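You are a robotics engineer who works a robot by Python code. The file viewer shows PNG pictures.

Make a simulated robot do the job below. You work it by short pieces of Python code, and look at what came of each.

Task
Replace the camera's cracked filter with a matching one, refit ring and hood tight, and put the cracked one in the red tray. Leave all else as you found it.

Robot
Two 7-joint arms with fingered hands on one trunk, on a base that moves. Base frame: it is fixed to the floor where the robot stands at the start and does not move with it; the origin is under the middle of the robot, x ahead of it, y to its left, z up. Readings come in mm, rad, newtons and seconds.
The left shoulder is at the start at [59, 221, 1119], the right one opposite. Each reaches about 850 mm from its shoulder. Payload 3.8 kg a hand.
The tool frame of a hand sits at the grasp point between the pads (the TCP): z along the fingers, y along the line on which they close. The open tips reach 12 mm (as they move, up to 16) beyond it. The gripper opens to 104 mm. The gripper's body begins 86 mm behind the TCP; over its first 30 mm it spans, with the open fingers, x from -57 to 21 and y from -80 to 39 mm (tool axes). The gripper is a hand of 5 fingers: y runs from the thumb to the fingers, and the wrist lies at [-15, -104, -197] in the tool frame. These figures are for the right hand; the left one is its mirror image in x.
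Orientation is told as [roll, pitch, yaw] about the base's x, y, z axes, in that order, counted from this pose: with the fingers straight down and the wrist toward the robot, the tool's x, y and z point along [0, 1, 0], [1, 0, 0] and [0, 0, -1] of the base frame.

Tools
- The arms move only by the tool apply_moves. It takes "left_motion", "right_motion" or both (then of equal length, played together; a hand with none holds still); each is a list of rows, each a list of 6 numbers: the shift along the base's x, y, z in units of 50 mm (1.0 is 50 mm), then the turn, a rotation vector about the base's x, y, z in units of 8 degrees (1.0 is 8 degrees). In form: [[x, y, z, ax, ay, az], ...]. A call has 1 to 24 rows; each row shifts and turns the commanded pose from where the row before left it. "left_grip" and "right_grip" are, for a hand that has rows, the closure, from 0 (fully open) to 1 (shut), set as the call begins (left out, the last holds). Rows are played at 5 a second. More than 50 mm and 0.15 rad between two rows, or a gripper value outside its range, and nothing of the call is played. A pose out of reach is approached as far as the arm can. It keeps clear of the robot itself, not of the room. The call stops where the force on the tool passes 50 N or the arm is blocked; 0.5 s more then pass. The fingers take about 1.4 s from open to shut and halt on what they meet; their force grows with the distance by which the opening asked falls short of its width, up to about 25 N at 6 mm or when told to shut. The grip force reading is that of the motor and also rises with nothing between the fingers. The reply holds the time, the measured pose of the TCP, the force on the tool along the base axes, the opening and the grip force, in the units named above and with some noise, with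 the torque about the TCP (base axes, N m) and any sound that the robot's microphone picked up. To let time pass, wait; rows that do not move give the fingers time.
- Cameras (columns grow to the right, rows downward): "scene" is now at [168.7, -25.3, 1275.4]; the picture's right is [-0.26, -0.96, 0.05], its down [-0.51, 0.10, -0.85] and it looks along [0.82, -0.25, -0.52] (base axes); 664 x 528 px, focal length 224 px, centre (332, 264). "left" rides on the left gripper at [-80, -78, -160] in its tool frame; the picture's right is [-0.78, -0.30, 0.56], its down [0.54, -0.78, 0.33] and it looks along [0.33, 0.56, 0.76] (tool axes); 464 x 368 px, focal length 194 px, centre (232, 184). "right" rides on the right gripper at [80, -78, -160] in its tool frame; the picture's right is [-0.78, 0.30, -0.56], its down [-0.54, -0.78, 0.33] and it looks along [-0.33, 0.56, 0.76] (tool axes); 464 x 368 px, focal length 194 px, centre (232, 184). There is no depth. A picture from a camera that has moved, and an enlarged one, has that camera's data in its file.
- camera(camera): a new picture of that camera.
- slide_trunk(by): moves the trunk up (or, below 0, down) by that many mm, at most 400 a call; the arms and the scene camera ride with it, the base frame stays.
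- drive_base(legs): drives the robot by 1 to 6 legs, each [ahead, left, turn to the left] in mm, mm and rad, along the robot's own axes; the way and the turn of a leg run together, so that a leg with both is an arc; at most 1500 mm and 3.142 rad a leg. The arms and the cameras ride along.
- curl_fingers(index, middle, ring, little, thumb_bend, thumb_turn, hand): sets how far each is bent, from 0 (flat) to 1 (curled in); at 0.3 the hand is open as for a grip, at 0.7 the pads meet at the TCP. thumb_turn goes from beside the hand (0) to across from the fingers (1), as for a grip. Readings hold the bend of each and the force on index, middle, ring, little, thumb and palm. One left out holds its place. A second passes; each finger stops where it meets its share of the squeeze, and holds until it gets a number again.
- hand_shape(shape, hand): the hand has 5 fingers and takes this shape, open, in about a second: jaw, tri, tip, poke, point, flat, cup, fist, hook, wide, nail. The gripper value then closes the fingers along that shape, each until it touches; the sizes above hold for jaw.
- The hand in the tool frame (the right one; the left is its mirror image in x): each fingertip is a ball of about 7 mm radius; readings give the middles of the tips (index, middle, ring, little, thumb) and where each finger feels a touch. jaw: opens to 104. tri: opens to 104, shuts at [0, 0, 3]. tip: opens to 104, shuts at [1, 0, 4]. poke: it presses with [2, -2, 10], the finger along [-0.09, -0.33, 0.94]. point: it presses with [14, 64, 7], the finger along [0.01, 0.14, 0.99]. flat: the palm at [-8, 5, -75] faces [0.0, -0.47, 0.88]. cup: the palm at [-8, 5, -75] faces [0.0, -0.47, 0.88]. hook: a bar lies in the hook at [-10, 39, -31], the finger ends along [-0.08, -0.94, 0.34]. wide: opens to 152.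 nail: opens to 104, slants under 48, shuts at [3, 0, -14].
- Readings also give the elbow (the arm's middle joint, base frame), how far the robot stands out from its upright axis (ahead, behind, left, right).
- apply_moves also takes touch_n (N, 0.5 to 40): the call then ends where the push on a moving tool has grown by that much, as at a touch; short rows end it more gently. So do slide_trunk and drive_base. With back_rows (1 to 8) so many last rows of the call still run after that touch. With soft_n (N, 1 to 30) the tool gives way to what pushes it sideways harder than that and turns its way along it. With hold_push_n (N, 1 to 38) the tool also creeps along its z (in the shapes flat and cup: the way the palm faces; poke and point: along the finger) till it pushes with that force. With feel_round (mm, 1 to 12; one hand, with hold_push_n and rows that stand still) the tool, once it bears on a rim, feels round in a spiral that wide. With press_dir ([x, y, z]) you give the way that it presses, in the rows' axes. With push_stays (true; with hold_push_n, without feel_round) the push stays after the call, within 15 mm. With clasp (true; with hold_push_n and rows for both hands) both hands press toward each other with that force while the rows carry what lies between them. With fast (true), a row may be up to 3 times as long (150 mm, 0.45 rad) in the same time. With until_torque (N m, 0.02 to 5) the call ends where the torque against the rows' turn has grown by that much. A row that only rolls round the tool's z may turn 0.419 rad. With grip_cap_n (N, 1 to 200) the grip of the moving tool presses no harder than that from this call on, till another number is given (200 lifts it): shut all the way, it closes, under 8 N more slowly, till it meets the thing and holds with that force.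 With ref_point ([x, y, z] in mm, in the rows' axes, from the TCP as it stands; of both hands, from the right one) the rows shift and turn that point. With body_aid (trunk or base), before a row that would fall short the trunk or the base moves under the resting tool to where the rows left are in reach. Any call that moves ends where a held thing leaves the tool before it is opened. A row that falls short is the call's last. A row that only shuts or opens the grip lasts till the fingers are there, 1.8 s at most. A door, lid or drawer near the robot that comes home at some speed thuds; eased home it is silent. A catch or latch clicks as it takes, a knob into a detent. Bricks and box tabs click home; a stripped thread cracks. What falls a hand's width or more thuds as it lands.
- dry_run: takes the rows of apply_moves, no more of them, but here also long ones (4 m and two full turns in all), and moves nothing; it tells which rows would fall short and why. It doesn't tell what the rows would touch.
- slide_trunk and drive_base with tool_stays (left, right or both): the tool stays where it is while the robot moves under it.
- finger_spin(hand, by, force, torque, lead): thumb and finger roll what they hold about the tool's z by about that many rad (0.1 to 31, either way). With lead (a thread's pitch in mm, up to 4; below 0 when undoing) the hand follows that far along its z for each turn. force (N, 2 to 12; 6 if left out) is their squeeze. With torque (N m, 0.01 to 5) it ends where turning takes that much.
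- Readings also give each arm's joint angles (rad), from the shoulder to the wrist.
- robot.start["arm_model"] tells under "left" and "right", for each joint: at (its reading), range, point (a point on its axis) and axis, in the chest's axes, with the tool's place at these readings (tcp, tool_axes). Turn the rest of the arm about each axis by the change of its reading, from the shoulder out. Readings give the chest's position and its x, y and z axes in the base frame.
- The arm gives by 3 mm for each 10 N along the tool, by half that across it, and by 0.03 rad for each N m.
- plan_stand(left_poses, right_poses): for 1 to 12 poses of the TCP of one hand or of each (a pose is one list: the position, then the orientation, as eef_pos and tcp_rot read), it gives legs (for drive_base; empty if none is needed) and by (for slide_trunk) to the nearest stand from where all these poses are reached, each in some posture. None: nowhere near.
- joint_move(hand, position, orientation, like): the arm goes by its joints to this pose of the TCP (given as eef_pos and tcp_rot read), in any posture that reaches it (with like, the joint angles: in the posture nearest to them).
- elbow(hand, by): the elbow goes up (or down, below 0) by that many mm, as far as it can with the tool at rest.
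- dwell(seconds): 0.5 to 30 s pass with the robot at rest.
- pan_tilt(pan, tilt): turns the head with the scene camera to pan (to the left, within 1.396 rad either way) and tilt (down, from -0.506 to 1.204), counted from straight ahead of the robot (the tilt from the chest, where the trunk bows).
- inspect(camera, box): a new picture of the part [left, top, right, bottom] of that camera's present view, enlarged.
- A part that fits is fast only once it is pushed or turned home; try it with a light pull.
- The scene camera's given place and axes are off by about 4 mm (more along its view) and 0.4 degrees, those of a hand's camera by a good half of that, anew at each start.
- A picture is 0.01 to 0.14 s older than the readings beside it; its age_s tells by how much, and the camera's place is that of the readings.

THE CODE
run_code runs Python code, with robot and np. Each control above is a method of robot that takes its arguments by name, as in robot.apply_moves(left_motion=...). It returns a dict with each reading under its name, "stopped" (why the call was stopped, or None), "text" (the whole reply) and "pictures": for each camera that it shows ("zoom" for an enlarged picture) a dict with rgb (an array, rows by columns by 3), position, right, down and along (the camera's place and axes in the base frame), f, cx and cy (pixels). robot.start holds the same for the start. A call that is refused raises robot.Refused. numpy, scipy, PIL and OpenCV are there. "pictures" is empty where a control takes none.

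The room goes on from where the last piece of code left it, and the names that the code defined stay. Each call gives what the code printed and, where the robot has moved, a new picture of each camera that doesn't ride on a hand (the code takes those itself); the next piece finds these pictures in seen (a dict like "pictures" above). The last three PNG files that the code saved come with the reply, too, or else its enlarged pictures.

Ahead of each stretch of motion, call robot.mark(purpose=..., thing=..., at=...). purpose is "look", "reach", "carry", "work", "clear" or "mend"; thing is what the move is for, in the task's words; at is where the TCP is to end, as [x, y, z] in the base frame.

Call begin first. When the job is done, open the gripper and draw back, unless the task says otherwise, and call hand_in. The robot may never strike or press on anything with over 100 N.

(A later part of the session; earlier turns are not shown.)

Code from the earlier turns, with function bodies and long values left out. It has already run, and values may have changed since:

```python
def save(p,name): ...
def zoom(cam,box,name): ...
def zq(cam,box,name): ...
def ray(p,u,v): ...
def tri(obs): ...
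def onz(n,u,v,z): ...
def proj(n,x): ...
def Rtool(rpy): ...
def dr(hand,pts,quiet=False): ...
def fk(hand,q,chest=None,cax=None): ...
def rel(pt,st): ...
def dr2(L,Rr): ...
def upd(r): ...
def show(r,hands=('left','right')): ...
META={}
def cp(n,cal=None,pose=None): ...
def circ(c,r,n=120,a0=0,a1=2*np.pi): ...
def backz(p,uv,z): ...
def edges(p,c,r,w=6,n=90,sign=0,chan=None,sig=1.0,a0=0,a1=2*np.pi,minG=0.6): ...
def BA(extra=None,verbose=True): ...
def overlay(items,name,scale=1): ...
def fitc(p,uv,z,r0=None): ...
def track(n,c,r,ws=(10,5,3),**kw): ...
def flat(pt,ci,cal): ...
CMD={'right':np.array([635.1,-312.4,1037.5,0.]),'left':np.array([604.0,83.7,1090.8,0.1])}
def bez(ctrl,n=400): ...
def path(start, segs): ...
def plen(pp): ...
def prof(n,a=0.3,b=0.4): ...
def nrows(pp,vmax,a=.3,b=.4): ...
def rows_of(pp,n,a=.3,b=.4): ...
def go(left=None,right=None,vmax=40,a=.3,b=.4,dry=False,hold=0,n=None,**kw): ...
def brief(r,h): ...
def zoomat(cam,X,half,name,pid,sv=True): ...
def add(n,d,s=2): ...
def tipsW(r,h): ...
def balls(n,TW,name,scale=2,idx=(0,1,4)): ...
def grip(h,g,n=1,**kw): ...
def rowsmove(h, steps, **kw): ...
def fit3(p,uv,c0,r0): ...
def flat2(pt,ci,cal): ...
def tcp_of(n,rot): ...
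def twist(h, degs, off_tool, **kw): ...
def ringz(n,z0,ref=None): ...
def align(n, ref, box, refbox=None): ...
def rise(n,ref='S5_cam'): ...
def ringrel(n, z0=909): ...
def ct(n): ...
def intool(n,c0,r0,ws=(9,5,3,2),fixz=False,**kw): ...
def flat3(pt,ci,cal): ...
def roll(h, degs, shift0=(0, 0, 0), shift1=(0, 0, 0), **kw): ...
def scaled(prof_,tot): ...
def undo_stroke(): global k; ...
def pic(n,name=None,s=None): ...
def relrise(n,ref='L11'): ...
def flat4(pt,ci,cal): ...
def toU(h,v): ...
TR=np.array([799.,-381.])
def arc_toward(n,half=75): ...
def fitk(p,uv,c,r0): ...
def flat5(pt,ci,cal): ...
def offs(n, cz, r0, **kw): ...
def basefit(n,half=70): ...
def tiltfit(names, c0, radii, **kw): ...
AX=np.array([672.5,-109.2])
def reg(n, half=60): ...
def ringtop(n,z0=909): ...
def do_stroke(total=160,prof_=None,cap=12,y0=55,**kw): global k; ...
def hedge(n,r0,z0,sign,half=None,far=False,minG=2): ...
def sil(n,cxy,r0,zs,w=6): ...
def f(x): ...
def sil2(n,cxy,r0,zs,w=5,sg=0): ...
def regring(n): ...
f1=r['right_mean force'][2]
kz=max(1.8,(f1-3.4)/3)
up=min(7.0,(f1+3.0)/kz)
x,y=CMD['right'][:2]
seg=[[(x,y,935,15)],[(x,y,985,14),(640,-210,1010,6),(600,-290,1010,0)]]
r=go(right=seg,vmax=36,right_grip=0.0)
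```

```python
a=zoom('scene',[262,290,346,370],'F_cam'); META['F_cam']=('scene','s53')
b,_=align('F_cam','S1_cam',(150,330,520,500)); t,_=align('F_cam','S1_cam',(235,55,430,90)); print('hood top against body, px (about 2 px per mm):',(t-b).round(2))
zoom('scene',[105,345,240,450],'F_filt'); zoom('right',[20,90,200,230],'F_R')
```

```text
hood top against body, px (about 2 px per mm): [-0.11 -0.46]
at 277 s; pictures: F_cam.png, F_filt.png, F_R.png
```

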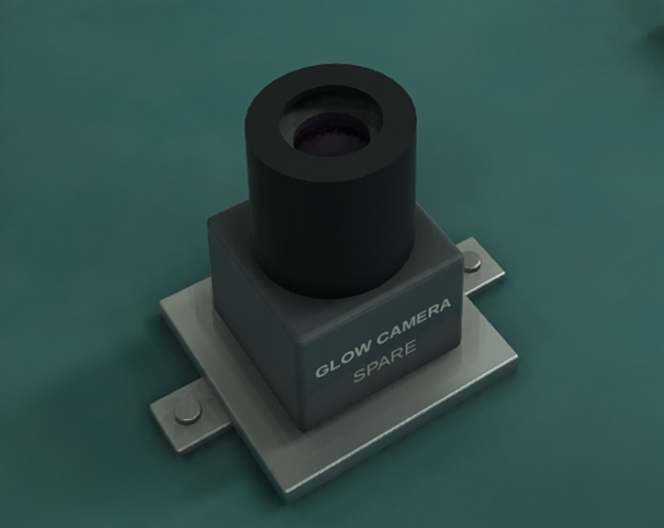

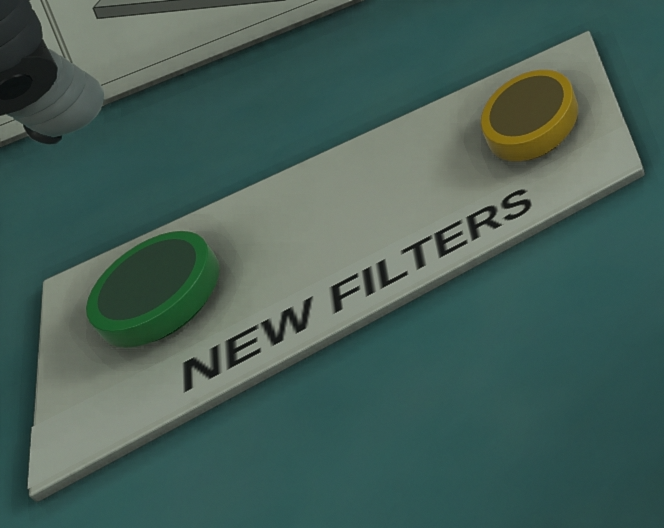

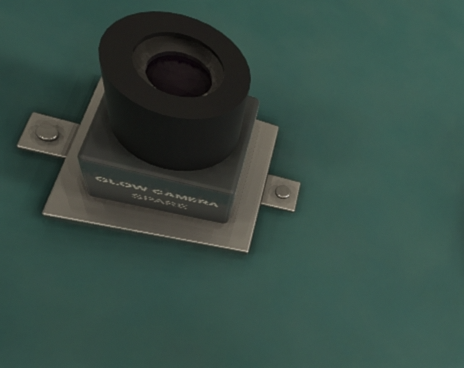

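Request:
hand_in()

```text
Handed in.
```

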